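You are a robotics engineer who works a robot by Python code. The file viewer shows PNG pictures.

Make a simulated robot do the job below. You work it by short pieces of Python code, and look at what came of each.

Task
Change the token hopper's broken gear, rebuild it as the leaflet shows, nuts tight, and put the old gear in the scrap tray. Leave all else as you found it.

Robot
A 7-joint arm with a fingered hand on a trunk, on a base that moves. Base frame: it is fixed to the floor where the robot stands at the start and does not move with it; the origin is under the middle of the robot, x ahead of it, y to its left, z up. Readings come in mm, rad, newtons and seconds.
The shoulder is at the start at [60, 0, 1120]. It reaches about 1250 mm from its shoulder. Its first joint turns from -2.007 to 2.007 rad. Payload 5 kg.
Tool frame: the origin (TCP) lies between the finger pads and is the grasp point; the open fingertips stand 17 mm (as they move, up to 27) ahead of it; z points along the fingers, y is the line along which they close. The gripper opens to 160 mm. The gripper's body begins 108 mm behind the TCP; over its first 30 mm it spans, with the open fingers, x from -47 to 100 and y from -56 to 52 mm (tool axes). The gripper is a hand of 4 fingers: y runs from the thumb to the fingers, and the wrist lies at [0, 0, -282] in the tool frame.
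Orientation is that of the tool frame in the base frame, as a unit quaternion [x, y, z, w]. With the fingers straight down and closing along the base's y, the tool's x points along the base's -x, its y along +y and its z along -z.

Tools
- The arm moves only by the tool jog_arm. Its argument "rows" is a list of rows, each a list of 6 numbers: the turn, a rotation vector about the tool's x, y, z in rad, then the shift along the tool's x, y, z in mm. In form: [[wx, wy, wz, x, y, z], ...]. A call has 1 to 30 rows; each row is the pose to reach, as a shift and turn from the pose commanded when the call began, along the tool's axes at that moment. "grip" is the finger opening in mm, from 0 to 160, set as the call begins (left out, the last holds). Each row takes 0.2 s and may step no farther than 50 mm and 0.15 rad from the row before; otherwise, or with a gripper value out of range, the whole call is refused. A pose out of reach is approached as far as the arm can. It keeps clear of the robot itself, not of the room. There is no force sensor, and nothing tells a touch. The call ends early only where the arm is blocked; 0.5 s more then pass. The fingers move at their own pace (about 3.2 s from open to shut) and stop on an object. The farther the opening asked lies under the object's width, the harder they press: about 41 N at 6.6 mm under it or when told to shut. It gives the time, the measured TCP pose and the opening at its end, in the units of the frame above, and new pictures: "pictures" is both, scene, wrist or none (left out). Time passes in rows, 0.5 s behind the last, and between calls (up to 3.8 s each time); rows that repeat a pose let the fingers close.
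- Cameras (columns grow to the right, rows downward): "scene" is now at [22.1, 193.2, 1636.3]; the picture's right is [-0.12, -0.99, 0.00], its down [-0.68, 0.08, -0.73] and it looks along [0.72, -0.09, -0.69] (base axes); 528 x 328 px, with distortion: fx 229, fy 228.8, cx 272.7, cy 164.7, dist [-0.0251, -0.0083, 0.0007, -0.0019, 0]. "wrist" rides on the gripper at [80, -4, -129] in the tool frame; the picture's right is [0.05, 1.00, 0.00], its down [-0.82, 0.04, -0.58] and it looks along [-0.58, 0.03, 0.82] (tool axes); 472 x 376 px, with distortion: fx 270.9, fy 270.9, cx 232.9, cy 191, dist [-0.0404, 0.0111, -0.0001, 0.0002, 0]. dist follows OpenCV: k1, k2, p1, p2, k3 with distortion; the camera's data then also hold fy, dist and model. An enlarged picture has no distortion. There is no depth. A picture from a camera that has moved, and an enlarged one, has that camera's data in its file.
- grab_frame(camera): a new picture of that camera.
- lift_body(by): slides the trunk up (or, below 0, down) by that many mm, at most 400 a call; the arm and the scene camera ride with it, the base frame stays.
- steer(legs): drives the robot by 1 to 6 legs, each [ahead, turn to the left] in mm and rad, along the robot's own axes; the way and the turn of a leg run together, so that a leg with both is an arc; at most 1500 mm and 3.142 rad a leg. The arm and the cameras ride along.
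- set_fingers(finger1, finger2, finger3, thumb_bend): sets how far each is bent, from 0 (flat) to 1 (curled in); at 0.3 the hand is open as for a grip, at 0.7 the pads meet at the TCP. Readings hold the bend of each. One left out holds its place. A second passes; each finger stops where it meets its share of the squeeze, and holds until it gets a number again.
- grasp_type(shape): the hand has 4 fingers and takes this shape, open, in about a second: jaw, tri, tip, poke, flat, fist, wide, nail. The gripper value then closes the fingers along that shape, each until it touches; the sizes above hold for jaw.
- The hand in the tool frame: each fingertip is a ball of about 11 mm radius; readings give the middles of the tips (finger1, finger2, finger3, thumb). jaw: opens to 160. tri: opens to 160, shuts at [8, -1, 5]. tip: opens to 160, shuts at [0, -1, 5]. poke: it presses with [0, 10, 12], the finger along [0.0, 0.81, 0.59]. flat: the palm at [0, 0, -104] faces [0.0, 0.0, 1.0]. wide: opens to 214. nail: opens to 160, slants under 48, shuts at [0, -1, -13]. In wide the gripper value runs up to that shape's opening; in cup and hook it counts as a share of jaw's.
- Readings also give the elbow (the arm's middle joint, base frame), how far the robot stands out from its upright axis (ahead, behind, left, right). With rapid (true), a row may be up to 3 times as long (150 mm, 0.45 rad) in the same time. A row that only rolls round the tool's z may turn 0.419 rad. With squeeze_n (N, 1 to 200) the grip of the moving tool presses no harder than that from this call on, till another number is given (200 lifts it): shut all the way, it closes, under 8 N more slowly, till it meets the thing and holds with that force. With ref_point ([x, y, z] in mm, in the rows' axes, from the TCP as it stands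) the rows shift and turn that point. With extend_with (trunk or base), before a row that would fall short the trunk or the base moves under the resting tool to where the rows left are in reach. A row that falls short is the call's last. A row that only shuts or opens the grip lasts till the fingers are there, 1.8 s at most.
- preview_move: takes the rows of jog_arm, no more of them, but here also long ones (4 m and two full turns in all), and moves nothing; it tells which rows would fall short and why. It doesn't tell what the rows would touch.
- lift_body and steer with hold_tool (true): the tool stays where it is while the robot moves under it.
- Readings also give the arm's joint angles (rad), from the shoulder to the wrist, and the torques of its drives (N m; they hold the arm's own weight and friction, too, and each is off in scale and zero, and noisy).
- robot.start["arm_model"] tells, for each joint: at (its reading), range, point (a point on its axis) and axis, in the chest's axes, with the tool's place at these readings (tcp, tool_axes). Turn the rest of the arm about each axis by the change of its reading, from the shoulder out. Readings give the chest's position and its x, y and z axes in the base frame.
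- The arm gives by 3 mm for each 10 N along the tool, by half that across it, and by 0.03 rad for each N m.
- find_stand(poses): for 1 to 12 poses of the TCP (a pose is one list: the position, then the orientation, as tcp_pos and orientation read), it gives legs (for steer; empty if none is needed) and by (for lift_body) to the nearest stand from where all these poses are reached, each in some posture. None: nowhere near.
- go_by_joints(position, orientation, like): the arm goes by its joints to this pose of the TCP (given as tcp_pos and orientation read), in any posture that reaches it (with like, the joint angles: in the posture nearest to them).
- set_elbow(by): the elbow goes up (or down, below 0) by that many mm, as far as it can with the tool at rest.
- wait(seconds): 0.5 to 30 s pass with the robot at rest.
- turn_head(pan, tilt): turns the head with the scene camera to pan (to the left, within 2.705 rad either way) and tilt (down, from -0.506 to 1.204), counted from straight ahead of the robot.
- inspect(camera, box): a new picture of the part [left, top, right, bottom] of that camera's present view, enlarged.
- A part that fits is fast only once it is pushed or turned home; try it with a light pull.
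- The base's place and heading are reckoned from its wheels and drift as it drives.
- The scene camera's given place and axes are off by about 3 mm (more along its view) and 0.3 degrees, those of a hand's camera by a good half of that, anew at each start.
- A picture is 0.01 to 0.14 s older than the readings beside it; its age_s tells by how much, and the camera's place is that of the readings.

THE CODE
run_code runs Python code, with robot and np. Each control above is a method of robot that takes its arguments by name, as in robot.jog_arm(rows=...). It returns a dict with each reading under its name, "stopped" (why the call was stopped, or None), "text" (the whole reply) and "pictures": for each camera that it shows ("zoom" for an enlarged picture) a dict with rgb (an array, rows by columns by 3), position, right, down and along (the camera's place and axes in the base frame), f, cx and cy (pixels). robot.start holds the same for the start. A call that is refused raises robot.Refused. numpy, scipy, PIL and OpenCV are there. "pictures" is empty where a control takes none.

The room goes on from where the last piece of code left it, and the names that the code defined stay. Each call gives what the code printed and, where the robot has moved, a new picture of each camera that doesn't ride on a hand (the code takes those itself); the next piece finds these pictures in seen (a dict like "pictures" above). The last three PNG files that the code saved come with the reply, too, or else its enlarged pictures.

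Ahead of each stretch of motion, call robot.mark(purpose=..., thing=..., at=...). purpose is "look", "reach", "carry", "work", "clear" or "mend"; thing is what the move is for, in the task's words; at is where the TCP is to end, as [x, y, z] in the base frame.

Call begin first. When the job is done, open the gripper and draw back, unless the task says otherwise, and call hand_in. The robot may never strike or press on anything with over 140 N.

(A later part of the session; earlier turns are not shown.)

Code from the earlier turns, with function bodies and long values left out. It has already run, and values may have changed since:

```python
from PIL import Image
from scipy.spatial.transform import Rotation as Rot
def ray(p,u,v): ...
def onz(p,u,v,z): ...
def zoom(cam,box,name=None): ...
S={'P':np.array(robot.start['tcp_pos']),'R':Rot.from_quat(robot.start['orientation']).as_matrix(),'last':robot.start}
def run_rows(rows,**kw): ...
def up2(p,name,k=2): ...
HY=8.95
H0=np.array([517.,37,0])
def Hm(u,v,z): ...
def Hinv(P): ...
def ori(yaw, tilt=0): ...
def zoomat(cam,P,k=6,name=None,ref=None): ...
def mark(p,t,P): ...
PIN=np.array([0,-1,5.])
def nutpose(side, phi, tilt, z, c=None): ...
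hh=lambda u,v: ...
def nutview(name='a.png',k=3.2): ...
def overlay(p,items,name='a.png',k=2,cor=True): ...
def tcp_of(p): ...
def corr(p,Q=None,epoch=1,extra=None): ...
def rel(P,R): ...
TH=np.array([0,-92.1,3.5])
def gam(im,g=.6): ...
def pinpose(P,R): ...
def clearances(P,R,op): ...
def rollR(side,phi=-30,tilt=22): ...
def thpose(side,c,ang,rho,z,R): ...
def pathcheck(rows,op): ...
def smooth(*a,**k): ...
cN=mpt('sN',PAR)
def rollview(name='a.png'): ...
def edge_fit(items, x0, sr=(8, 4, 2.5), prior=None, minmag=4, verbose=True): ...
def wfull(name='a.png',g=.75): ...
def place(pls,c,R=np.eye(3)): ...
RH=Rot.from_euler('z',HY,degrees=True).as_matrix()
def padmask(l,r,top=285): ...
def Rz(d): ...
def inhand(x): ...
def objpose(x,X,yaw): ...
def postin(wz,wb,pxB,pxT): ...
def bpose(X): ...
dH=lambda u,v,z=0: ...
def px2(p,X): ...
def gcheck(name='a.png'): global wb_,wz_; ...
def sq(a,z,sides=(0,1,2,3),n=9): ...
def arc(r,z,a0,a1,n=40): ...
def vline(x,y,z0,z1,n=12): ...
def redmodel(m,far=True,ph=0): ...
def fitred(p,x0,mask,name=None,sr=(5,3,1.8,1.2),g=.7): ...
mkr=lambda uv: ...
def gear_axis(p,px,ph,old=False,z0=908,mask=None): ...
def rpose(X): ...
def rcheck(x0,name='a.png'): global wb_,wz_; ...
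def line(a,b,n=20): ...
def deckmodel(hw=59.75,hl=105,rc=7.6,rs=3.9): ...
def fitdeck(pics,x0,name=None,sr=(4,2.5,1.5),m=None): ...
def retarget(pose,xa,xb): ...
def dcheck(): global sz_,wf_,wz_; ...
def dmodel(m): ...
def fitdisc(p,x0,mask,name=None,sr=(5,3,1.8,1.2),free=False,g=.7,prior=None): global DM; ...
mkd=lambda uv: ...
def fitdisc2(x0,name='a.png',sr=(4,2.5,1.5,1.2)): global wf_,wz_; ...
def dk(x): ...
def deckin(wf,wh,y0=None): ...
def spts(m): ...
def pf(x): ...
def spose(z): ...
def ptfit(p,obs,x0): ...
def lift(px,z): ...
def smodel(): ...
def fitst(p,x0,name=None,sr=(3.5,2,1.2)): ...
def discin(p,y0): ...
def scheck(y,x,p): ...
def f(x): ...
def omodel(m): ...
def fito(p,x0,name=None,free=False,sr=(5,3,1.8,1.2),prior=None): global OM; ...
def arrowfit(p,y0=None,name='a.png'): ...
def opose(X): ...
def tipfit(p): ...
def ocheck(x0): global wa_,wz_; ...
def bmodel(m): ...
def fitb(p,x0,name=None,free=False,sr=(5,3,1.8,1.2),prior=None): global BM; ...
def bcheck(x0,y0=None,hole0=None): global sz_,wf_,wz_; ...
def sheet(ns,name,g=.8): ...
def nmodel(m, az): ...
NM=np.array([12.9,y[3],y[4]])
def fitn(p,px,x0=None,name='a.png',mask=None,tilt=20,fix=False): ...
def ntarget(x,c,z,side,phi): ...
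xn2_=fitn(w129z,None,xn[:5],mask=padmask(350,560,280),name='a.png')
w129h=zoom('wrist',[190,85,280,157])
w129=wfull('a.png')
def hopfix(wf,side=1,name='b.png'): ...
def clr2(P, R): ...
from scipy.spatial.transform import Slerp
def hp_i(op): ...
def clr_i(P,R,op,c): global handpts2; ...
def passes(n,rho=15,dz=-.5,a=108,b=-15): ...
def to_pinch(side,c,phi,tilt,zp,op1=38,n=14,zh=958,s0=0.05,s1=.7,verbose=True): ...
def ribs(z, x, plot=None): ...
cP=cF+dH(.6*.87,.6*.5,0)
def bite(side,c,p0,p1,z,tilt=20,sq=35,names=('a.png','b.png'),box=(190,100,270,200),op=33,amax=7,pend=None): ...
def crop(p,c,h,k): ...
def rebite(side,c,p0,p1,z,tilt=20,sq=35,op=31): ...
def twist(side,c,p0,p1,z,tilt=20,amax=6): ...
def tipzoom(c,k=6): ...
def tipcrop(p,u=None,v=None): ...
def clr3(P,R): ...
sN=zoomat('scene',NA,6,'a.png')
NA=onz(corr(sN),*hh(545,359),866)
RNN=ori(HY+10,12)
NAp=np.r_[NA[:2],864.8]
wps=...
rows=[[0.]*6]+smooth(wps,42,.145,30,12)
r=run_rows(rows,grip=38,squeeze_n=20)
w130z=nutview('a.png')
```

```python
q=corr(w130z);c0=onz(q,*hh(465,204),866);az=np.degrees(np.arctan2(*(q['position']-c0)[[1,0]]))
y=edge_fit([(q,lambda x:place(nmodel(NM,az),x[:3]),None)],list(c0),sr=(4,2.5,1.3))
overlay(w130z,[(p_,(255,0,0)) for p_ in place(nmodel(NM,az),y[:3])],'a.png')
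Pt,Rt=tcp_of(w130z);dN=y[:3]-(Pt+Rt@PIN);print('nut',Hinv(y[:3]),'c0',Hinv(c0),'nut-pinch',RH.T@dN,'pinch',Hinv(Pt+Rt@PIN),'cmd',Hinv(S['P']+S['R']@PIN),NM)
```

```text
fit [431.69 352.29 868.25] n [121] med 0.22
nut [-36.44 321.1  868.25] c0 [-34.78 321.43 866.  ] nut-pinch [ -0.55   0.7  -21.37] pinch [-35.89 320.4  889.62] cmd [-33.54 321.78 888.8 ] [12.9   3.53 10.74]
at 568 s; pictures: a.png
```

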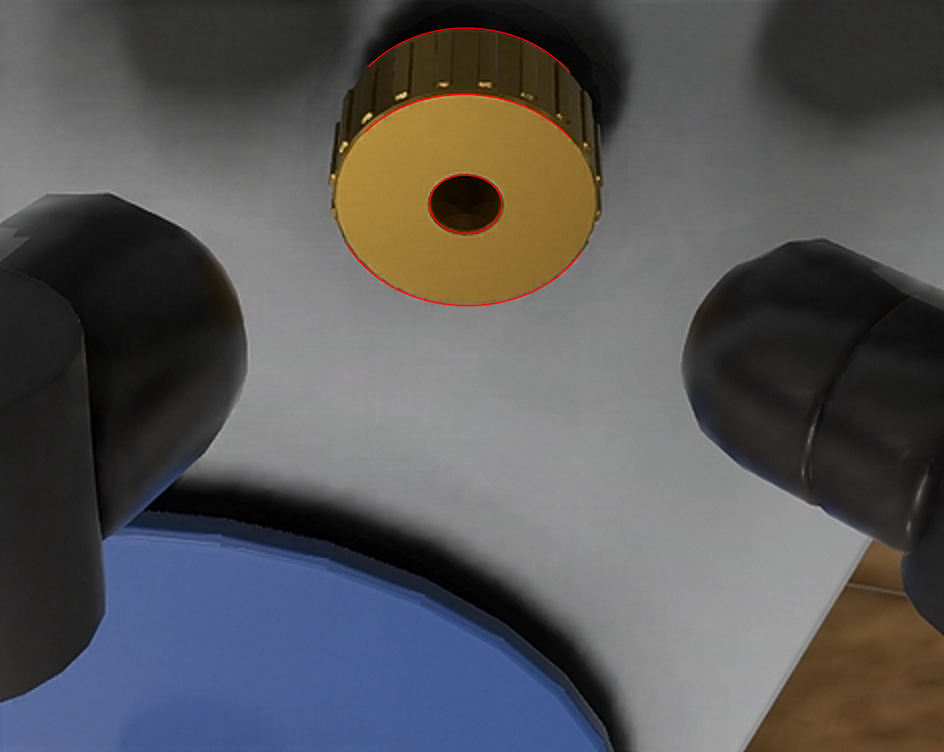

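```python
T0=np.array(r['joint torques'])
P=S['P']+dH(.1,.6,0)
r=run_rows([rel(P-[0,0,z],RNN) for z in (6,15,21.5,24)],grip=35)
print(np.array(r['joint torques'])-T0,r['fingertips'])
w131z=nutview(None);x=fitn(w131z,(460,360),tilt=12);print(x,'top-pinch',RH.T@RNN@(x[:3]-PIN))
```

```text
t 569.0 stop None H [-33.04 321.36 869.9 ] err [ 1.88 -1.54  0.21] rerr mrad [-4. -1.  3.] w 34.8 q [-0.251, 0.401, 0.457, 2.016, -0.433, 0.604, -0.918] tq [-1.97, -41.23, 4.0, -18.08, -0.43, -0.26, 0.5]
[-0.24  0.66  1.07 -1.23 -0.19  0.33  0.26] [[29.7, 124.9, -15.3], [1.1, 28.4, 5.8], [-29.7, 123.8, -12.9], [-0.3, -31.5, 3.6]]
fit [ 0.52 -0.77  3.18 -0.17 12.04] n [118] med 0.19
[ 0.52 -0.77  3.18 -0.17 12.04  0.  ] top-pinch [-0.92  0.07  1.67]
at 569 s; pictures: scene, a.png
```

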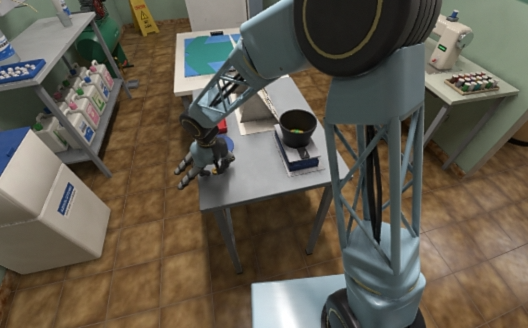

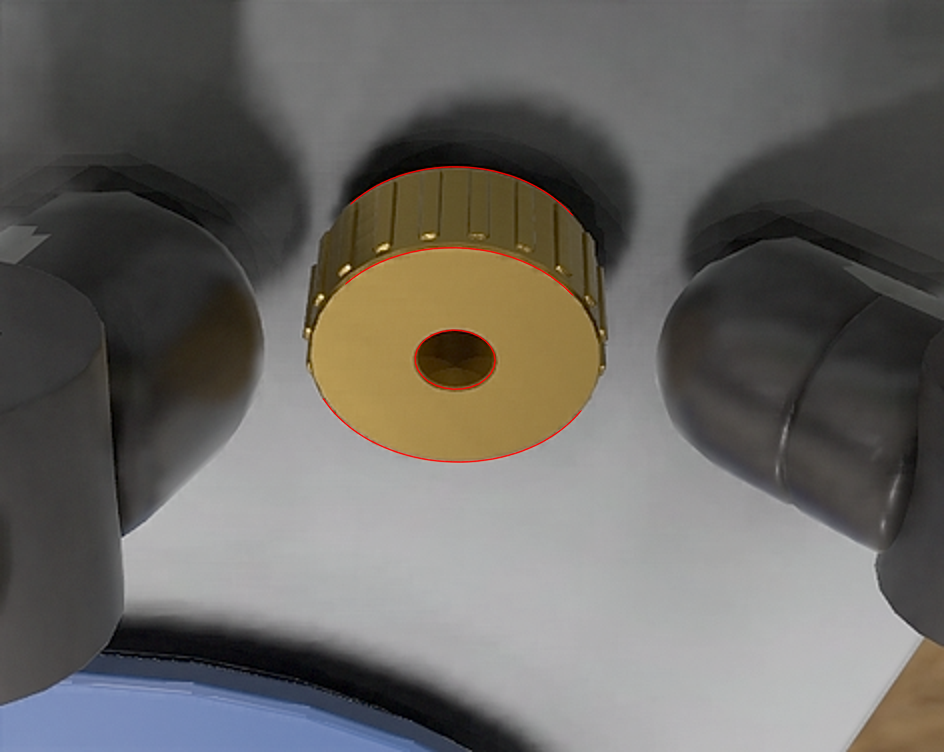

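```python
P=S['P']+dH(-.5,0,-.7)
r=run_rows([rel(P,RNN)]*5,grip=0,squeeze_n=20)
print(r['fingertips'])
w132z=nutview(None);x132=fitn(w132z,None,x[:5],name=None,mask=padmask(350,560,280));print(x132)
if r['gripper_width']<24.5:
    mark('carry','near nut',nutpose(-1,20,12,940,cN)[0])
    r=run_rows([rel(P+[0,0,z],RNN) for z in (3,8,15,24)])
w133z=nutview(None);xm=fitn(w133z,None,x132[:5],mask=padmask(350,560,280));print(xm,RH.T@RNN@(xm[:3]-PIN))
```

```text
t 571.3 stop None H [-34.5 321.1 868.8] err [ 0.97 -1.96 -0.19] rerr mrad [-6.  1.  5.] w 23.2 q [-0.255, 0.401, 0.456, 2.018, -0.436, 0.604, -0.915] tq [-1.25, -39.79, 4.42, -15.18, -0.06, -0.36, 0.21]
[[29.7, 99.0, 2.8], [0.1, 19.2, 4.8], [-30.6, 97.7, 3.5], [0.2, -23.1, 3.4]]
fit [-0.34 -0.6   2.22  1.47 12.23] n [103] med 0.23
[-0.34 -0.6   2.22  1.47 12.23  0.  ]
t 572.5 stop None H [-35.85 322.74 892.7 ] err [-0.63 -0.56 -0.29] rerr mrad [-2. -0.  4.] w 22.2 q [-0.23, 0.372, 0.482, 2.002, -0.398, 0.644, -0.949] tq [-0.5, -40.19, 2.99, -18.92, -0.28, -0.38, 0.3]
fit [-0.44 -0.77  3.03  1.12 12.29] n [107] med 0.19
[-0.44 -0.77  3.03  1.12 12.29  0.  ] [-0.02  0.23  2.02]
at 573 s; pictures: scene, a.png
```

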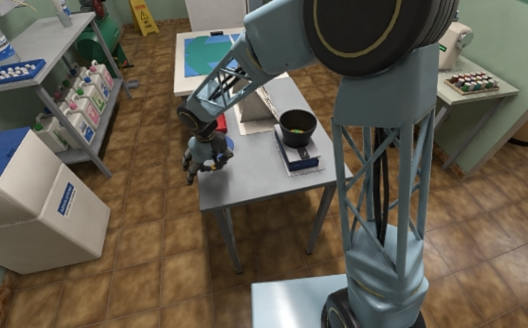

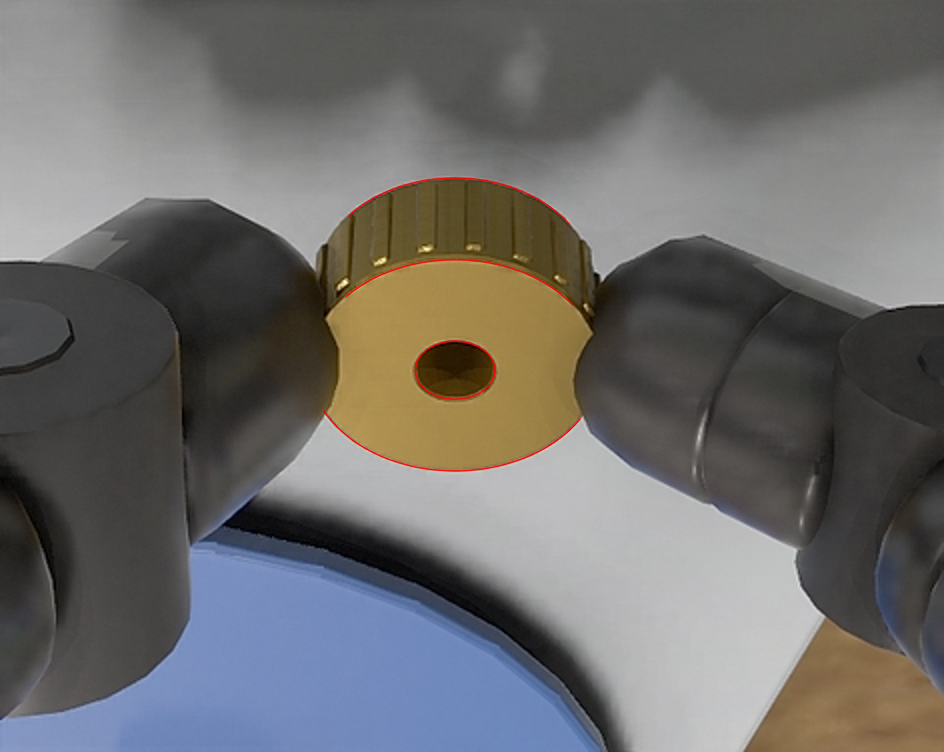

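```python
A=ntarget(xm,cN,962,-1,20)
wps=[(S['P']+dH(-15,-50,60),RNN),(A[0]+dH(-22,85,14),ntarget(xm,cN,962,-1,15)[1]),(A[0]+dH(-1,4,8),A[1]),A]
rows=smooth(wps,36,.1,25,9);print(len(rows),pathcheck(rows,22))
mins=[clr2(S['P']+S['R']@np.array(l[3:]),S['R']@Rot.from_rotvec(l[:3]).as_matrix())['bowl'] for l in rows];print(min(mins))
if pathcheck(rows,22)['bowl']>6 and min(mins)>8:
    r=run_rows(rows)
    w134=wfull(None);xm2=fitn(w134,None,xm[:5],mask=padmask(350,560,280),name='a.png');print(xm2)
    w134h=zoom('wrist',[190,85,280,157]);up2(w134h,'b.png')
    s134=zoomat('scene',cN+[0,0,5],8,'c.png')
```

```text
14 {'bowl': 8, 'leaf': 184, 'rib': 155, 'sens': 119, 'deck': 32}
47
t 575.8 stop None H [-93.57   0.24 964.1 ] err [ 0.05 -0.14 -0.78] rerr mrad [-4.  1. -0.] w 21.6 q [0.339, 0.066, 0.337, 2.189, 0.148, 0.721, -2.196] tq [-3.05, -26.47, -0.84, -19.92, -0.15, -0.52, 0.24]
fit [-0.13 -0.82  2.72  1.35 12.22] n [121] med 0.17
[-0.13 -0.82  2.72  1.35 12.22  0.  ]
at 576 s; pictures: scene, a.png, b.png, c.png
```

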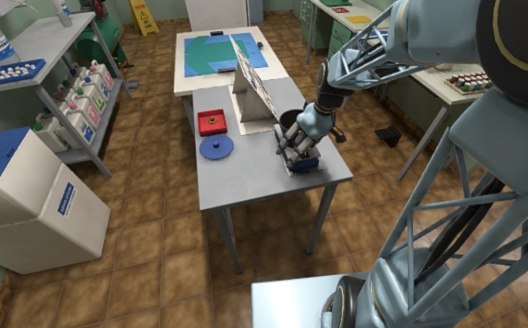

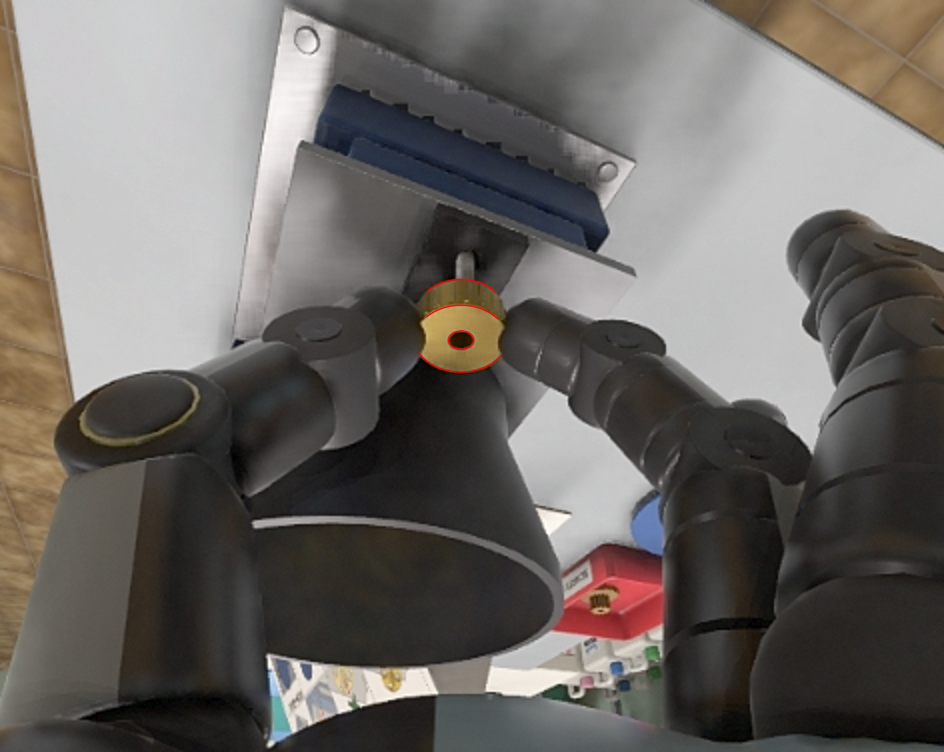

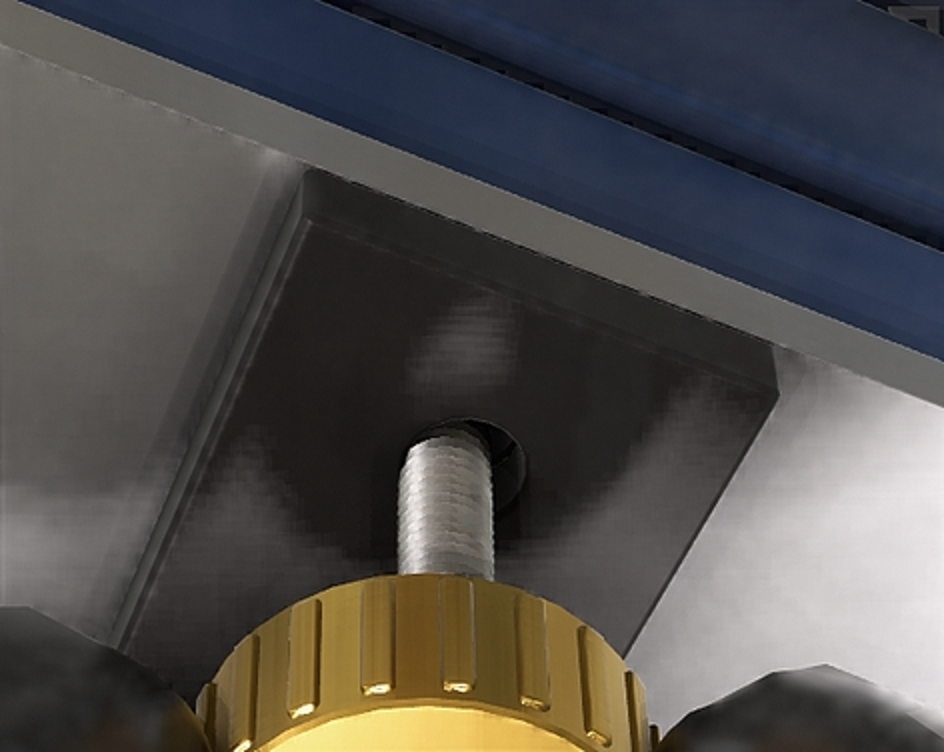

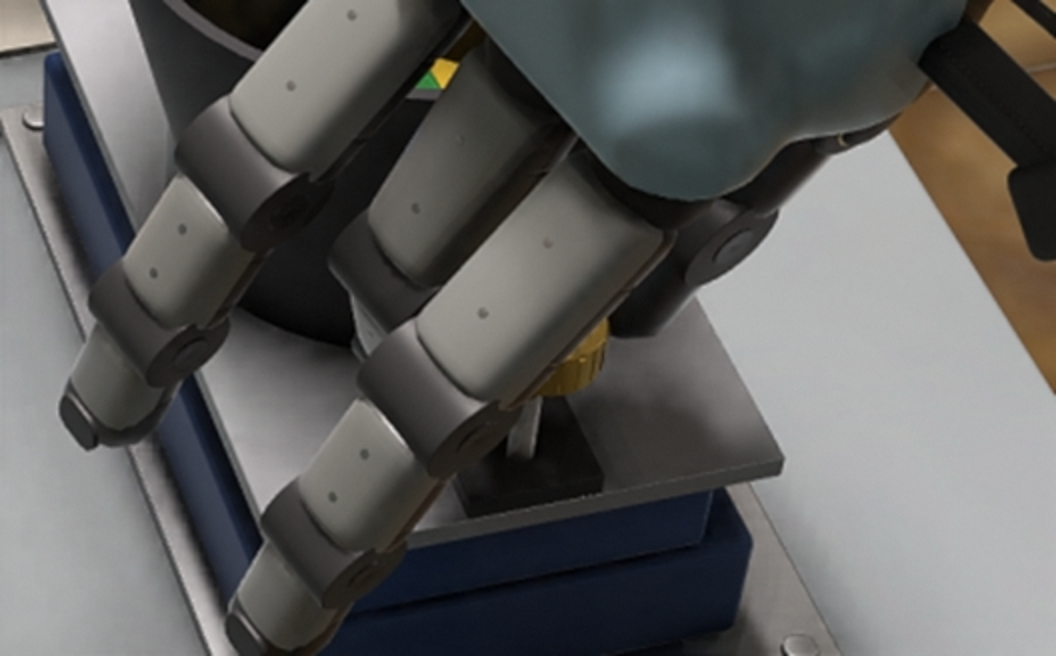

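```python
def hopfixN(wf,name='b.png'):
    q=corr(wf)
    def mod(x):
        pl=[line((-105.3,-57,916.1),(-105.3,-20,916.1),16),line((-105.3,20,916.1),(-105.3,56,916.1),16),line((-102,-59.7,916.1),(-20,-59.7,916.1),20),line((-102,59.7,916.1),(-85,59.7,916.1),8)]
        return place(pl,H0+x[:3],Rz(HY+x[3]))
    y=edge_fit([(q,mod,None)],[-1,0,0,0],sr=(5,3,1.8,1.2),minmag=2)
    overlay(wf,[(p_,(0,255,0)) for p_ in mod(y)],name);print('deck shift',RH.T@y[:3],y[3]);return y
yN=hopfixN(w134)
q=corr(w134h);Pt,Rt=tcp_of(w134h);c,Rg=inhand(xm2);nbm=c+Rg@[0,0,-16]
print('nut bottom',Hinv(Pt+Rt@nbm),'top',Hinv(Pt+Rt@c),'stud by deck',Hinv(cN+yN[:3]))
for z_ in (921.7,921.7+yN[2]):
    e1=onz(q,*hh(305,219),z_);e2=onz(q,*hh(779,396),z_);print('ear width',np.linalg.norm(e1-e2),Hinv(e1),Hinv(e2),'hole',Hinv(onz(q,*hh(463,468),z_)))
# stud's centre line against the nut's axis, sideways
o,d1=ray(q,*hh(446,470));o,d2=ray(q,*hh(447,570));tw=(q['position']-cN)*[1,1,0];tw/=np.linalg.norm(tw);lat=np.cross([0,0,1],tw)
for d in (d1,d2):
    s=((cN+yN[:3]-o)@tw)/(d@tw);X=o+s*d;print(Hinv(X),'sideways stud-nut',(X-(Pt+Rt@nbm))@lat,(X-(Pt+Rt@c))@lat)
print(RH.T@tw,RH.T@lat)
print('far for comparison');yF,_=hopfix(w129,name='c.png')
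```

```text
fit [-2.1  -2.56 -0.45 -2.05] n [54] med 0.3
deck shift [-2.5  -2.18 -0.45] -2.05436815685677
nut bottom [-93.04  -2.21 945.48] top [-93.09  -2.1  961.47] stud by deck [-94.85  -2.1  937.64]
ear width 31.667905952835717 [-105.75  -14.94  921.7 ] [-105.87   16.72  921.7 ] hole [-93.27   0.6  921.7 ]
ear width 31.763155438776216 [-105.5   -14.86  921.25] [-105.62   16.9   921.25] hole [-92.98   0.73 921.25]
[-95.15  -1.39 925.53] sideways stud-nut -1.594194613953573 -1.4692545003130728
[-95.17  -1.36 935.77] sideways stud-nut -1.622184448538857 -1.4972443348983568
[-0.92 -0.4   0.  ] [ 0.4  -0.92  0.  ]
far for comparison
fit [ 1.58  2.77  2.3  -0.14] n [56] med 0.1
fit [-5.63 -3.14 -0.88] n [57] med 0.23
deck shift [2.01 2.48 2.3 ] rim shift [-6.07 -2.17 -0.88]
at 576 s; pictures: b.png, c.png
```

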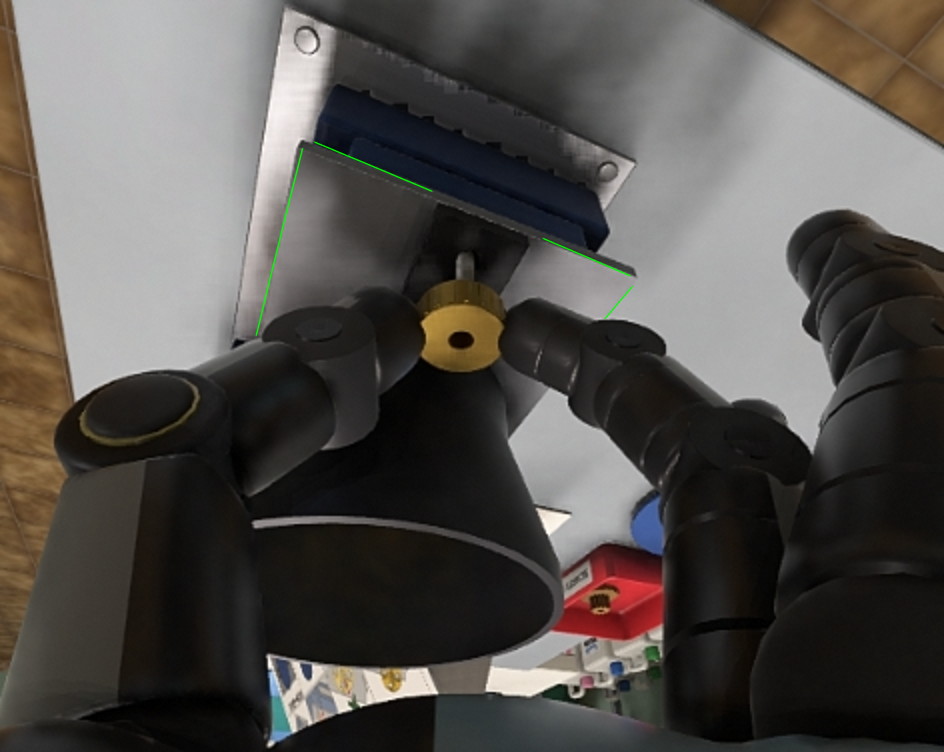

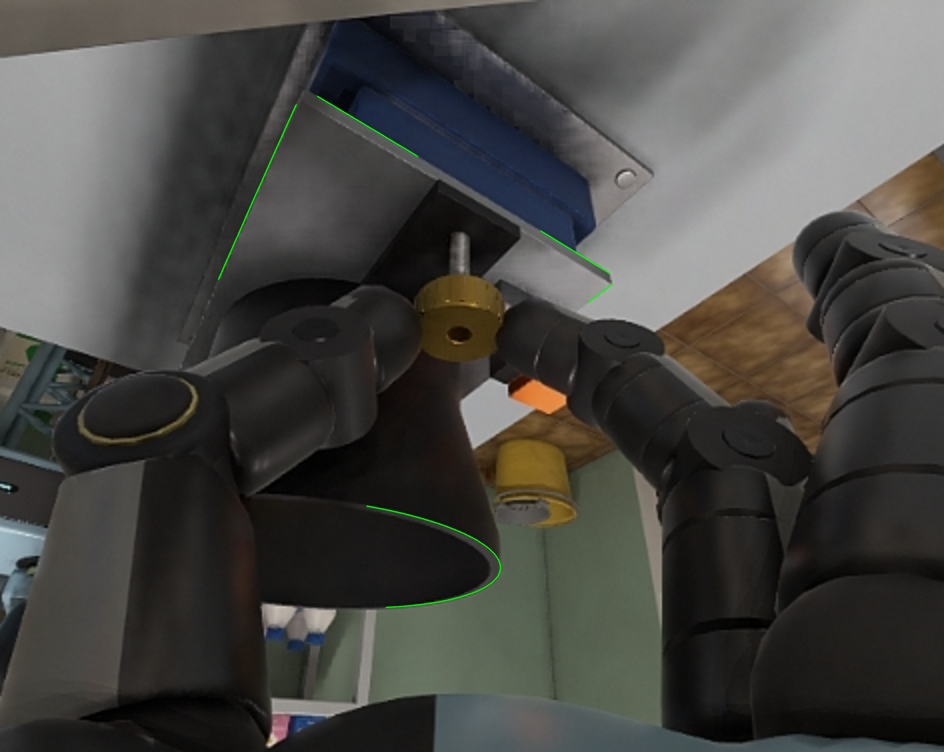

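```python
def earest(p,e1px,e2px,xh,W):
    q=corr(p);Pt,Rt=tcp_of(p);c,Rg=inhand(xh);nb_=Pt+Rt@(c+Rg@[0,0,-16])
    zs=np.linspace(915,928,131);ws=[np.linalg.norm(onz(q,*hh(*e1px),z)-onz(q,*hh(*e2px),z)) for z in zs]
    z=zs[np.argmin(np.abs(np.array(ws)-W))];m=(onz(q,*hh(*e1px),z)+onz(q,*hh(*e2px),z))/2
    print('W',W,'z',round(z,1),'ear end middle - nut',RH.T@(m-nb_))
for W in (31.5,32):
    earest(w129h,(306,109),(734,358),xn2_,W);earest(w134h,(305,219),(779,396),xm2,W)
zE=zoom('wrist',[200,98,270,154]);Image.fromarray(gam(zE['rgb'],.55)).resize((944,752),Image.BICUBIC).save('a.png')
Image.fromarray(gam(w129h['rgb'],.55)).resize((944,752),Image.BICUBIC).save('b.png')
```

```text
W 31.5 z 923.3 ear end middle - nut [ 11.89   0.51 -23.43]
W 31.5 z 922.5 ear end middle - nut [-13.21   2.88 -22.98]
W 32 z 921.2 ear end middle - nut [ 10.54  -0.48 -25.53]
W 32 z 920.1 ear end middle - nut [-11.88   3.55 -25.38]
at 576 s; pictures: a.png, b.png
```

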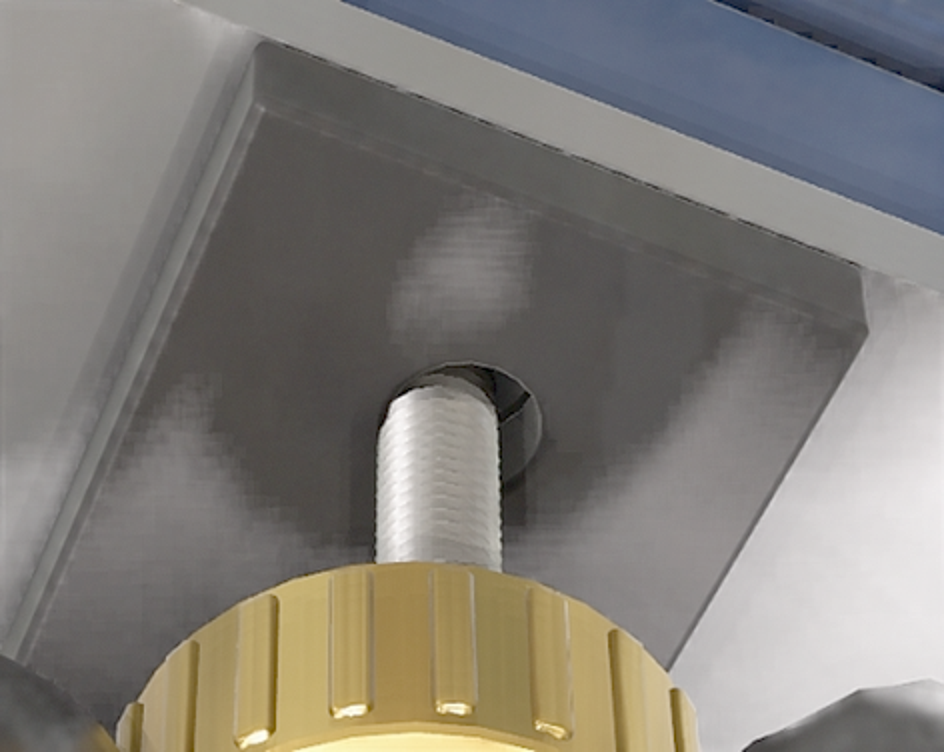

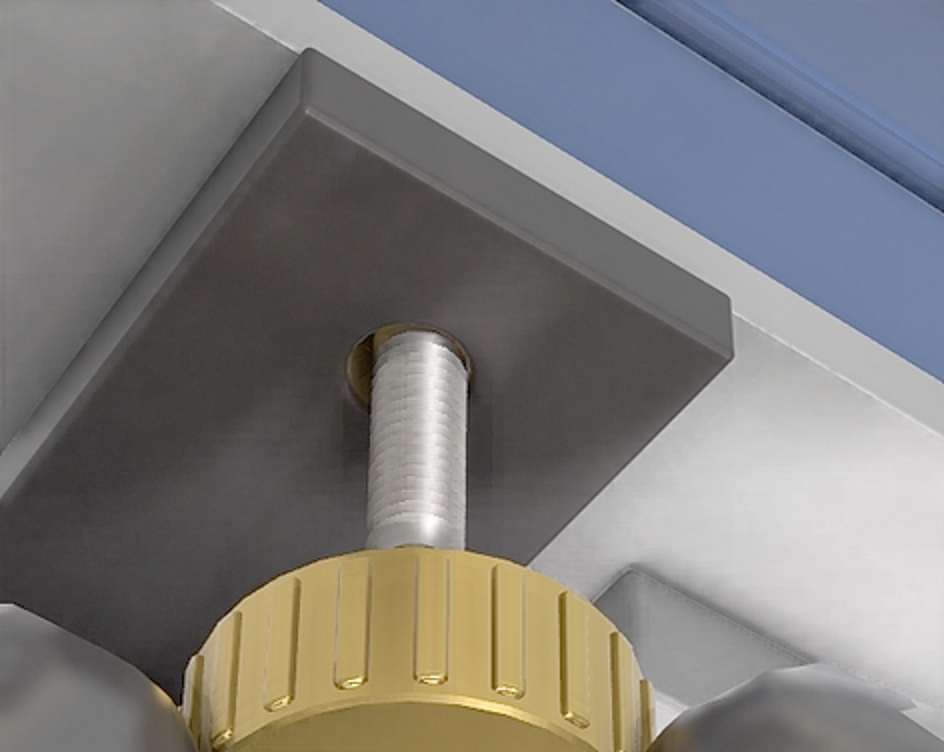

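```python
cNd=cN+dH(0,1.45,0)
r=run_rows([rel(*ntarget(xm,cNd,z_,-1,20)) for z_ in (959.5,956.5,954,951.5)])
w=wfull(None);x=fitn(w,None,x0=list(xm2[:5]),name='a.png',mask=padmask(350,560,280));print(x,xm2)
z=zoom('wrist',[190,105,270,205]);up2(z,'b.png')
```

```text
t 577.0 stop None H [-93.43   0.52 955.  ] err [ 0.39 -1.27  0.62] rerr mrad [-5.  1. -2.] w 21.4 q [0.333, 0.079, 0.339, 2.201, 0.143, 0.693, -2.189] tq [-1.48, -26.84, 0.92, -18.93, 0.14, -0.39, 0.32]
fit [-0.16 -1.13  3.04  0.8  12.41] n [122] med 0.2
[-0.16 -1.13  3.04  0.8  12.41  0.  ] [-0.13 -0.82  2.72  1.35 12.22  0.  ]
at 577 s; pictures: scene, a.png, b.png
```

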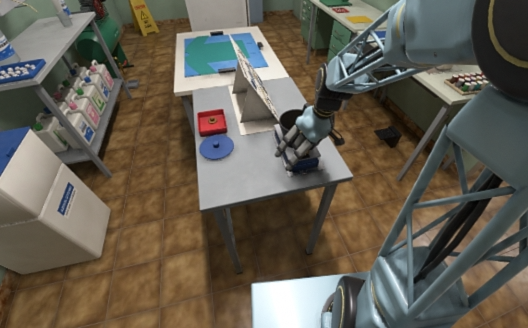

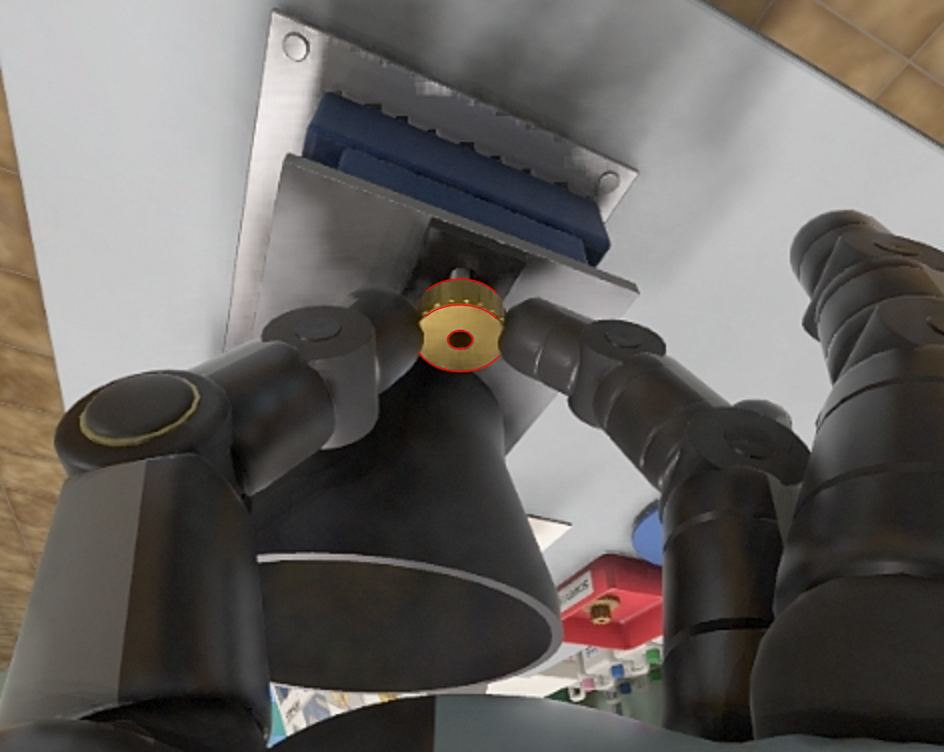

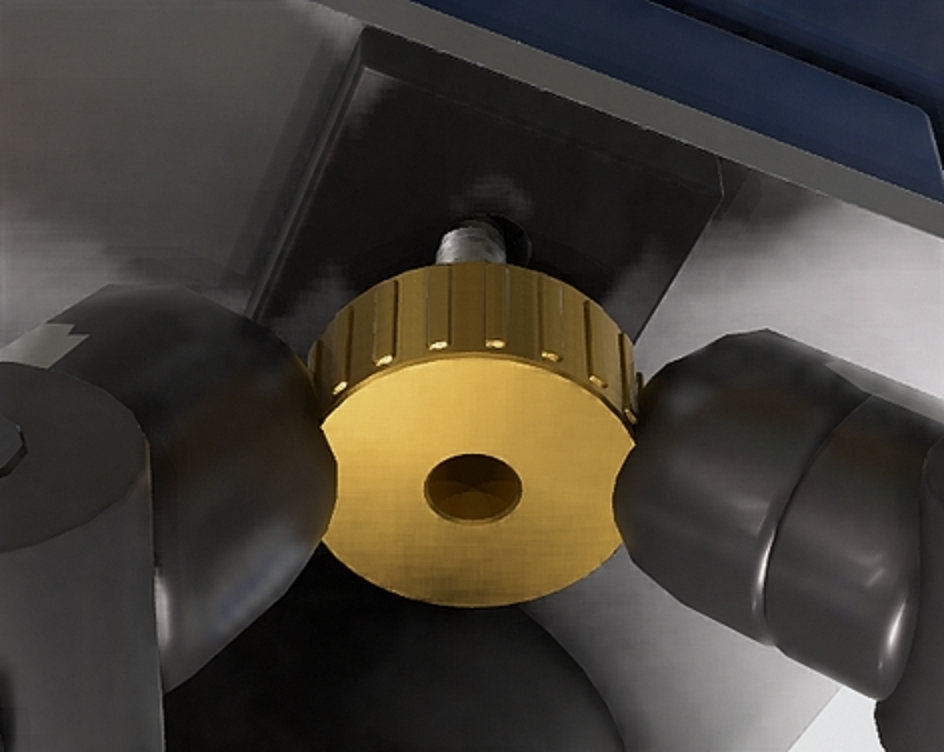

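```python
print([ (ph,clr3(*ntarget(xm,cNd,940.3,-1,ph))) for ph in (0,-6,-10)])
r=run_rows([rel(*ntarget(xm,cNd,z_,-1,20)) for z_ in (948,944.5,942,940.8)])
w=wfull(None);x=fitn(w,None,x0=list(xm2[:5]),name=None,mask=padmask(350,560,280));print(x,xm2)
z=zoom('wrist',[190,105,270,205]);up2(z,'a.png')
if abs(x[2]-xm2[2])<1.6 and abs(x[4]-xm2[4])<3:
    mark('work','near nut',ntarget(xm,cNd,940.1,-1,-8)[0])
    r=run_rows([rel(*ntarget(xm,cNd,z_,-1,ph)) for z_,ph in ((940.4,16),(940.2,9),(940.1,2),(940.1,-4),(940.1,-8))])
    w=wfull(None);x=fitn(w,None,x0=list(xm2[:5]),name=None,mask=padmask(350,560,280));print(x,xm2)
    z=zoom('wrist',[190,105,270,205]);up2(z,'b.png')
```

```text
[(0, {'bowl': 28, 'idle': 22, 'deck': 11}), (-6, {'bowl': 22, 'idle': 17, 'deck': 11}), (-10, {'bowl': 18, 'idle': 12, 'deck': 11})]
t 578.3 stop None H [-92.97   0.85 944.9 ] err [ 0.79 -0.87  1.22] rerr mrad [-5.  1. -2.] w 22.1 q [0.332, 0.093, 0.339, 2.211, 0.14, 0.672, -2.187] tq [-1.99, -25.26, 0.17, -16.39, -0.07, -0.05, 0.23]
fit [-0.33 -1.01  2.36  1.03 12.15] n [120] med 0.19
[-0.33 -1.01  2.36  1.03 12.15  0.  ] [-0.13 -0.82  2.72  1.35 12.22  0.  ]
t 579.8 stop None H [-93.33   0.51 944.  ] err [ 0.3  -1.86  1.02] rerr mrad [-0. -2.  2.] w 22.1 q [0.241, 0.072, 0.3, 2.236, -0.014, 0.62, -1.534] tq [-2.22, -22.96, 0.17, -15.48, -0.1, -0.14, 0.41]
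fit [-0.45 -0.5   1.58  1.   12.25] n [122] med 0.18
[-0.45 -0.5   1.58  1.   12.25  0.  ] [-0.13 -0.82  2.72  1.35 12.22  0.  ]
at 580 s; pictures: scene, a.png, b.png
```

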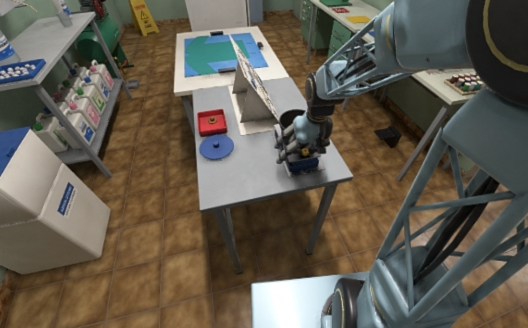

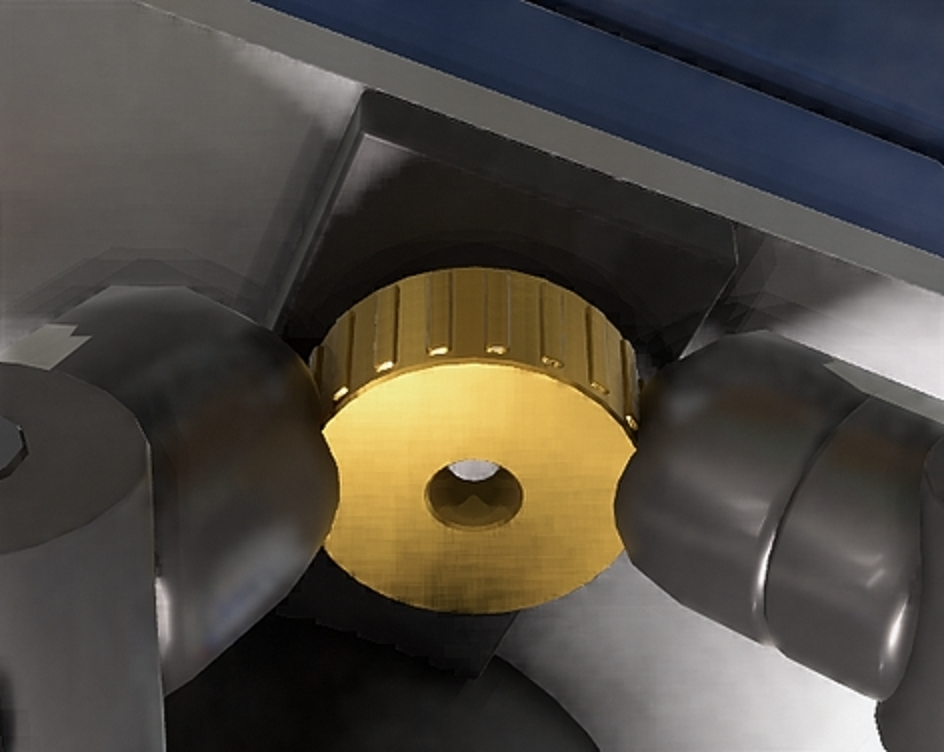

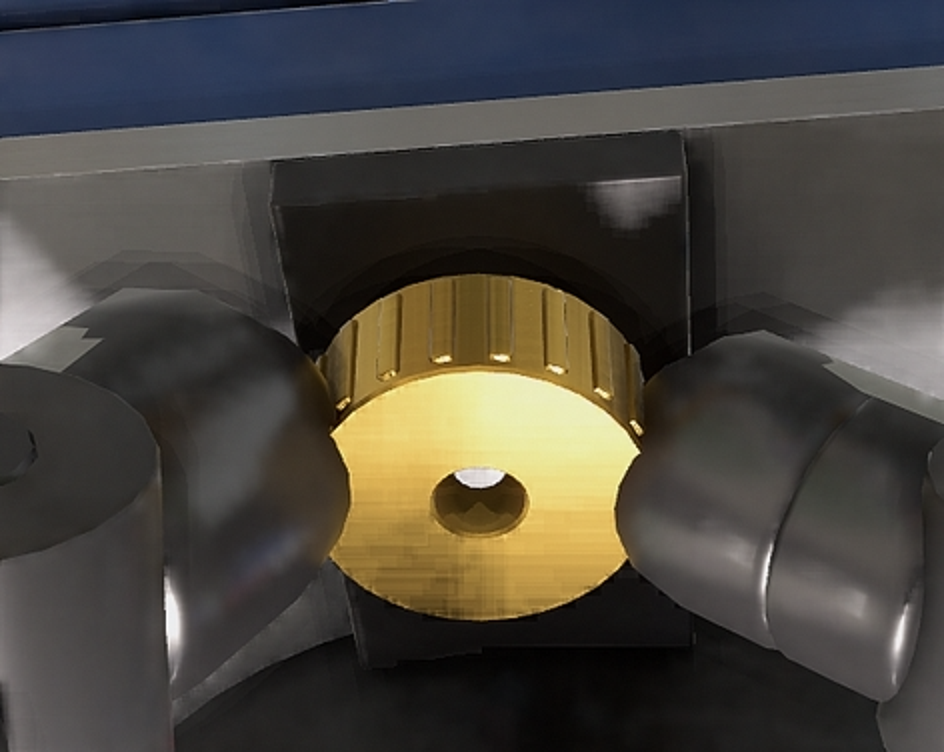

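```python
RO=dict(side=-1,c=cN+dH(0,.8,0),R=rollR(-1,-20,24),z=936.8)
P0,R0=S['P'].copy(),S['R'].copy();sl=Slerp([0,1],Rot.from_matrix([R0,RO['R']]))
th0=P0+R0@np.array([0,-24.6,4.2]);print(Hinv(th0));c_=RO['c'];n=14;rowsT=[]
for k in range(1,n+1):
    s=k/n;op=min(160,22+50*.2*k);R=sl(np.clip((s-.15)/.85,0,1)).as_matrix()
    rho=np.interp(s,[0,.15,.35,.8,1],[24,29,36,36,33]);ang=np.radians(HY+180+np.interp(s,[0,1],[82,110]));z=np.interp(s,[0,.07,.4,.7,1],[th0[2],th0[2]+1,951,950,939])
    thp=np.array([c_[0]+rho*np.cos(ang),c_[1]+rho*np.sin(ang),z]);P=thp-R@np.array([0,np.interp(op,[22,160],[-24.6,TH[1]]),3.8])
    rowsT.append(rel(P,R));a_=clr_i(P,R,op,c_);b_=clr_i(P,R,max(22,op-15),c_);print(k,round(op),Hinv(P).round(),[a_[k_] for k_ in('bowl','deck','nut')],[b_[k_] for k_ in('bowl','deck','nut')],clr2(P,R)['bowl'])
print(robot.preview_move(rows=rowsT)['text'])
```

```text
[-95.79 -22.02 938.4 ]
1 32 [-92.   4. 944.] [20, 8, 0] [20, 11, -5] 15
2 42 [-90.   6. 946.] [22, 9, 3] [22, 12, -5] 16
3 52 [-88.   9. 949.] [24, 10, 5] [24, 12, -2] 16
4 62 [-86.  11. 951.] [25, 11, 8] [24, 13, 1] 17
5 72 [-83.  13. 954.] [26, 12, 11] [24, 14, 3] 17
6 82 [-80.  18. 955.] [27, 13, 11] [24, 14, 4] 20
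7 92 [-77.  23. 955.] [25, 13, 11] [22, 13, 5] 22
8 102 [-73.  27. 954.] [22, 13, 11] [21, 13, 5] 24
9 112 [-70.  32. 954.] [20, 14, 11] [19, 13, 5] 27
10 122 [-66.  37. 953.] [18, 14, 11] [17, 13, 5] 29
11 132 [-62.  41. 950.] [16, 13, 10] [15, 11, 5] 32
12 142 [-58.  47. 948.] [14, 12, 8] [13, 9, 3] 34
13 152 [-55.  52. 945.] [12, 12, 6] [12, 9, 1] 38
14 160 [-51.  57. 942.] [12, 11, 4] [11, 7, -1] 40
every row is in reach
fingertips at the last pose, as now bent (base frame): [[453.0, 186.0, 926.0], [467.0, 107.0, 937.0], [507.0, 176.0, 951.0], [458.0, 66.0, 940.0]]
at 580 s; pictures: scene
```

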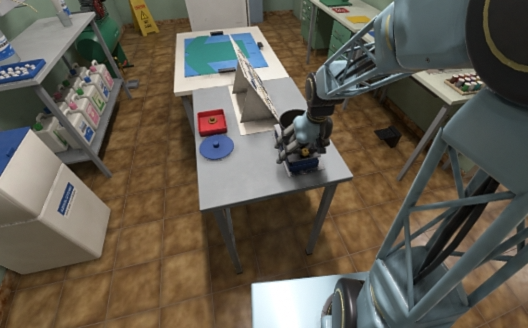

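```python
mark('work','near nut',thpose(-1,RO['c'],110,33,935,RO['R']))
rows=rowsT+passes(1,rho=15.5,dz=-.5,a=110,b=-22);print(len(rows),pathcheck(rows[14:],160))
r=run_rows(rows,grip=160,squeeze_n=200)
zN1=rollview('a.png');w=wfull('b.png')
```

```text
29 {'bowl': 12, 'leaf': 146, 'rib': 148, 'sens': 114, 'deck': 8}
t 586.1 stop None H [-52.52  55.54 938.3 ] err [-1.37 -1.61 -1.2 ] rerr mrad [-0. -2.  2.] w 160.1 q [0.017, 0.093, 0.284, 2.274, -0.492, 0.44, -0.719] tq [-0.95, -27.3, 1.65, -19.3, -0.49, -0.66, 0.16]
at 586 s; pictures: scene, a.png, b.png
```

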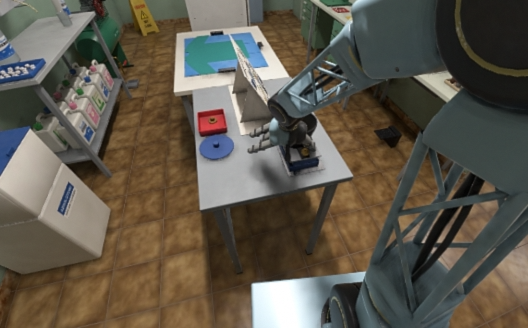

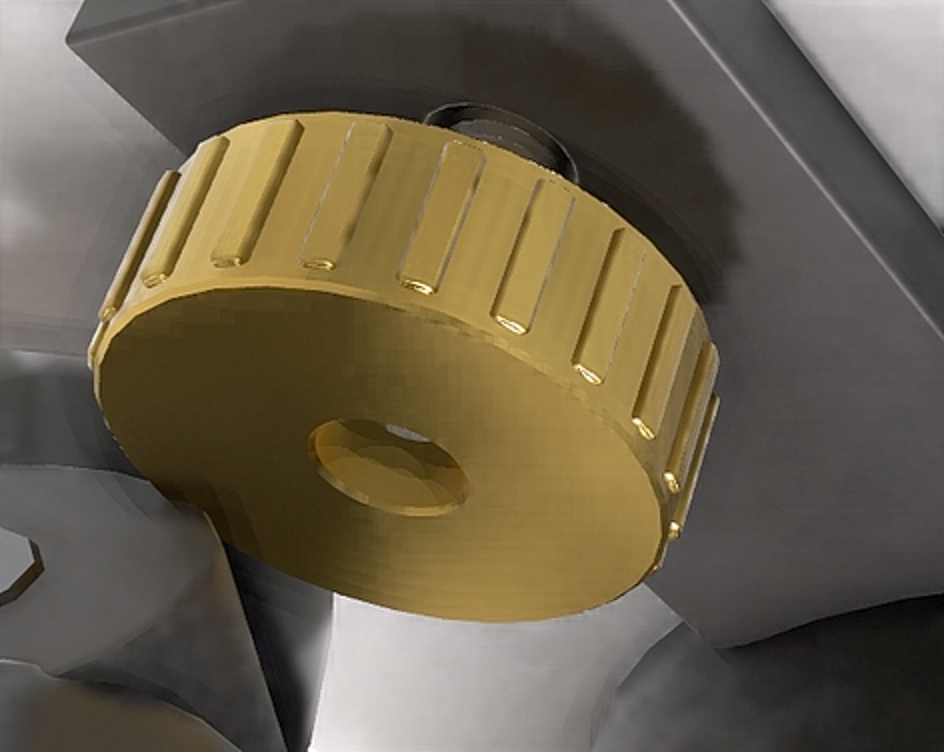

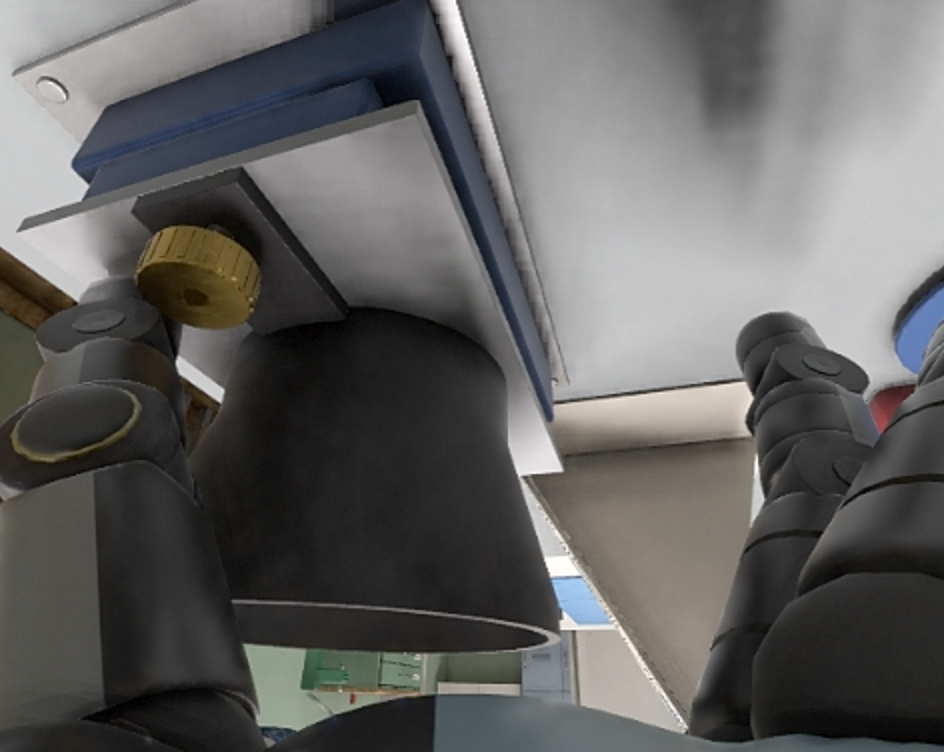

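```python
r=run_rows(passes(2,dz=-.5,a=110,b=-22))
zN2=rollview('a.png')
r=run_rows(passes(2,dz=-.45,a=110,b=-22))
zN3=rollview('b.png')
r=run_rows(passes(2,dz=-.35,a=110,b=-22))
zN4=rollview('c.png');print(RO['z'])
```

```text
t 592.5 stop None H [-51.22  56.64 938.7 ] err [-0.27 -0.31  0.2 ] rerr mrad [ 0. -2. -0.] w 159.7 q [-0.024, 0.094, 0.241, 2.272, -0.485, 0.436, -0.724] tq [-1.26, -28.13, 0.35, -17.98, -0.39, -0.62, 0.35]
t 598.9 stop None H [-51.78  55.12 936.7 ] err [-0.57 -1.91 -0.9 ] rerr mrad [-0. -2.  2.] w 159.9 q [-0.063, 0.094, 0.201, 2.276, -0.482, 0.431, -0.726] tq [-3.53, -26.88, -0.84, -18.83, -0.35, -0.69, 0.39]
t 605.3 stop None H [-51.7  55.  936.3] err [-0.47 -2.01 -0.6 ] rerr mrad [-0. -2.  2.] w 159.9 q [-0.098, 0.094, 0.164, 2.276, -0.475, 0.429, -0.735] tq [-2.02, -27.94, -0.28, -18.05, -0.38, -0.57, 0.44]
933.6999999999998
at 605 s; pictures: scene, a.png, b.png, c.png
```

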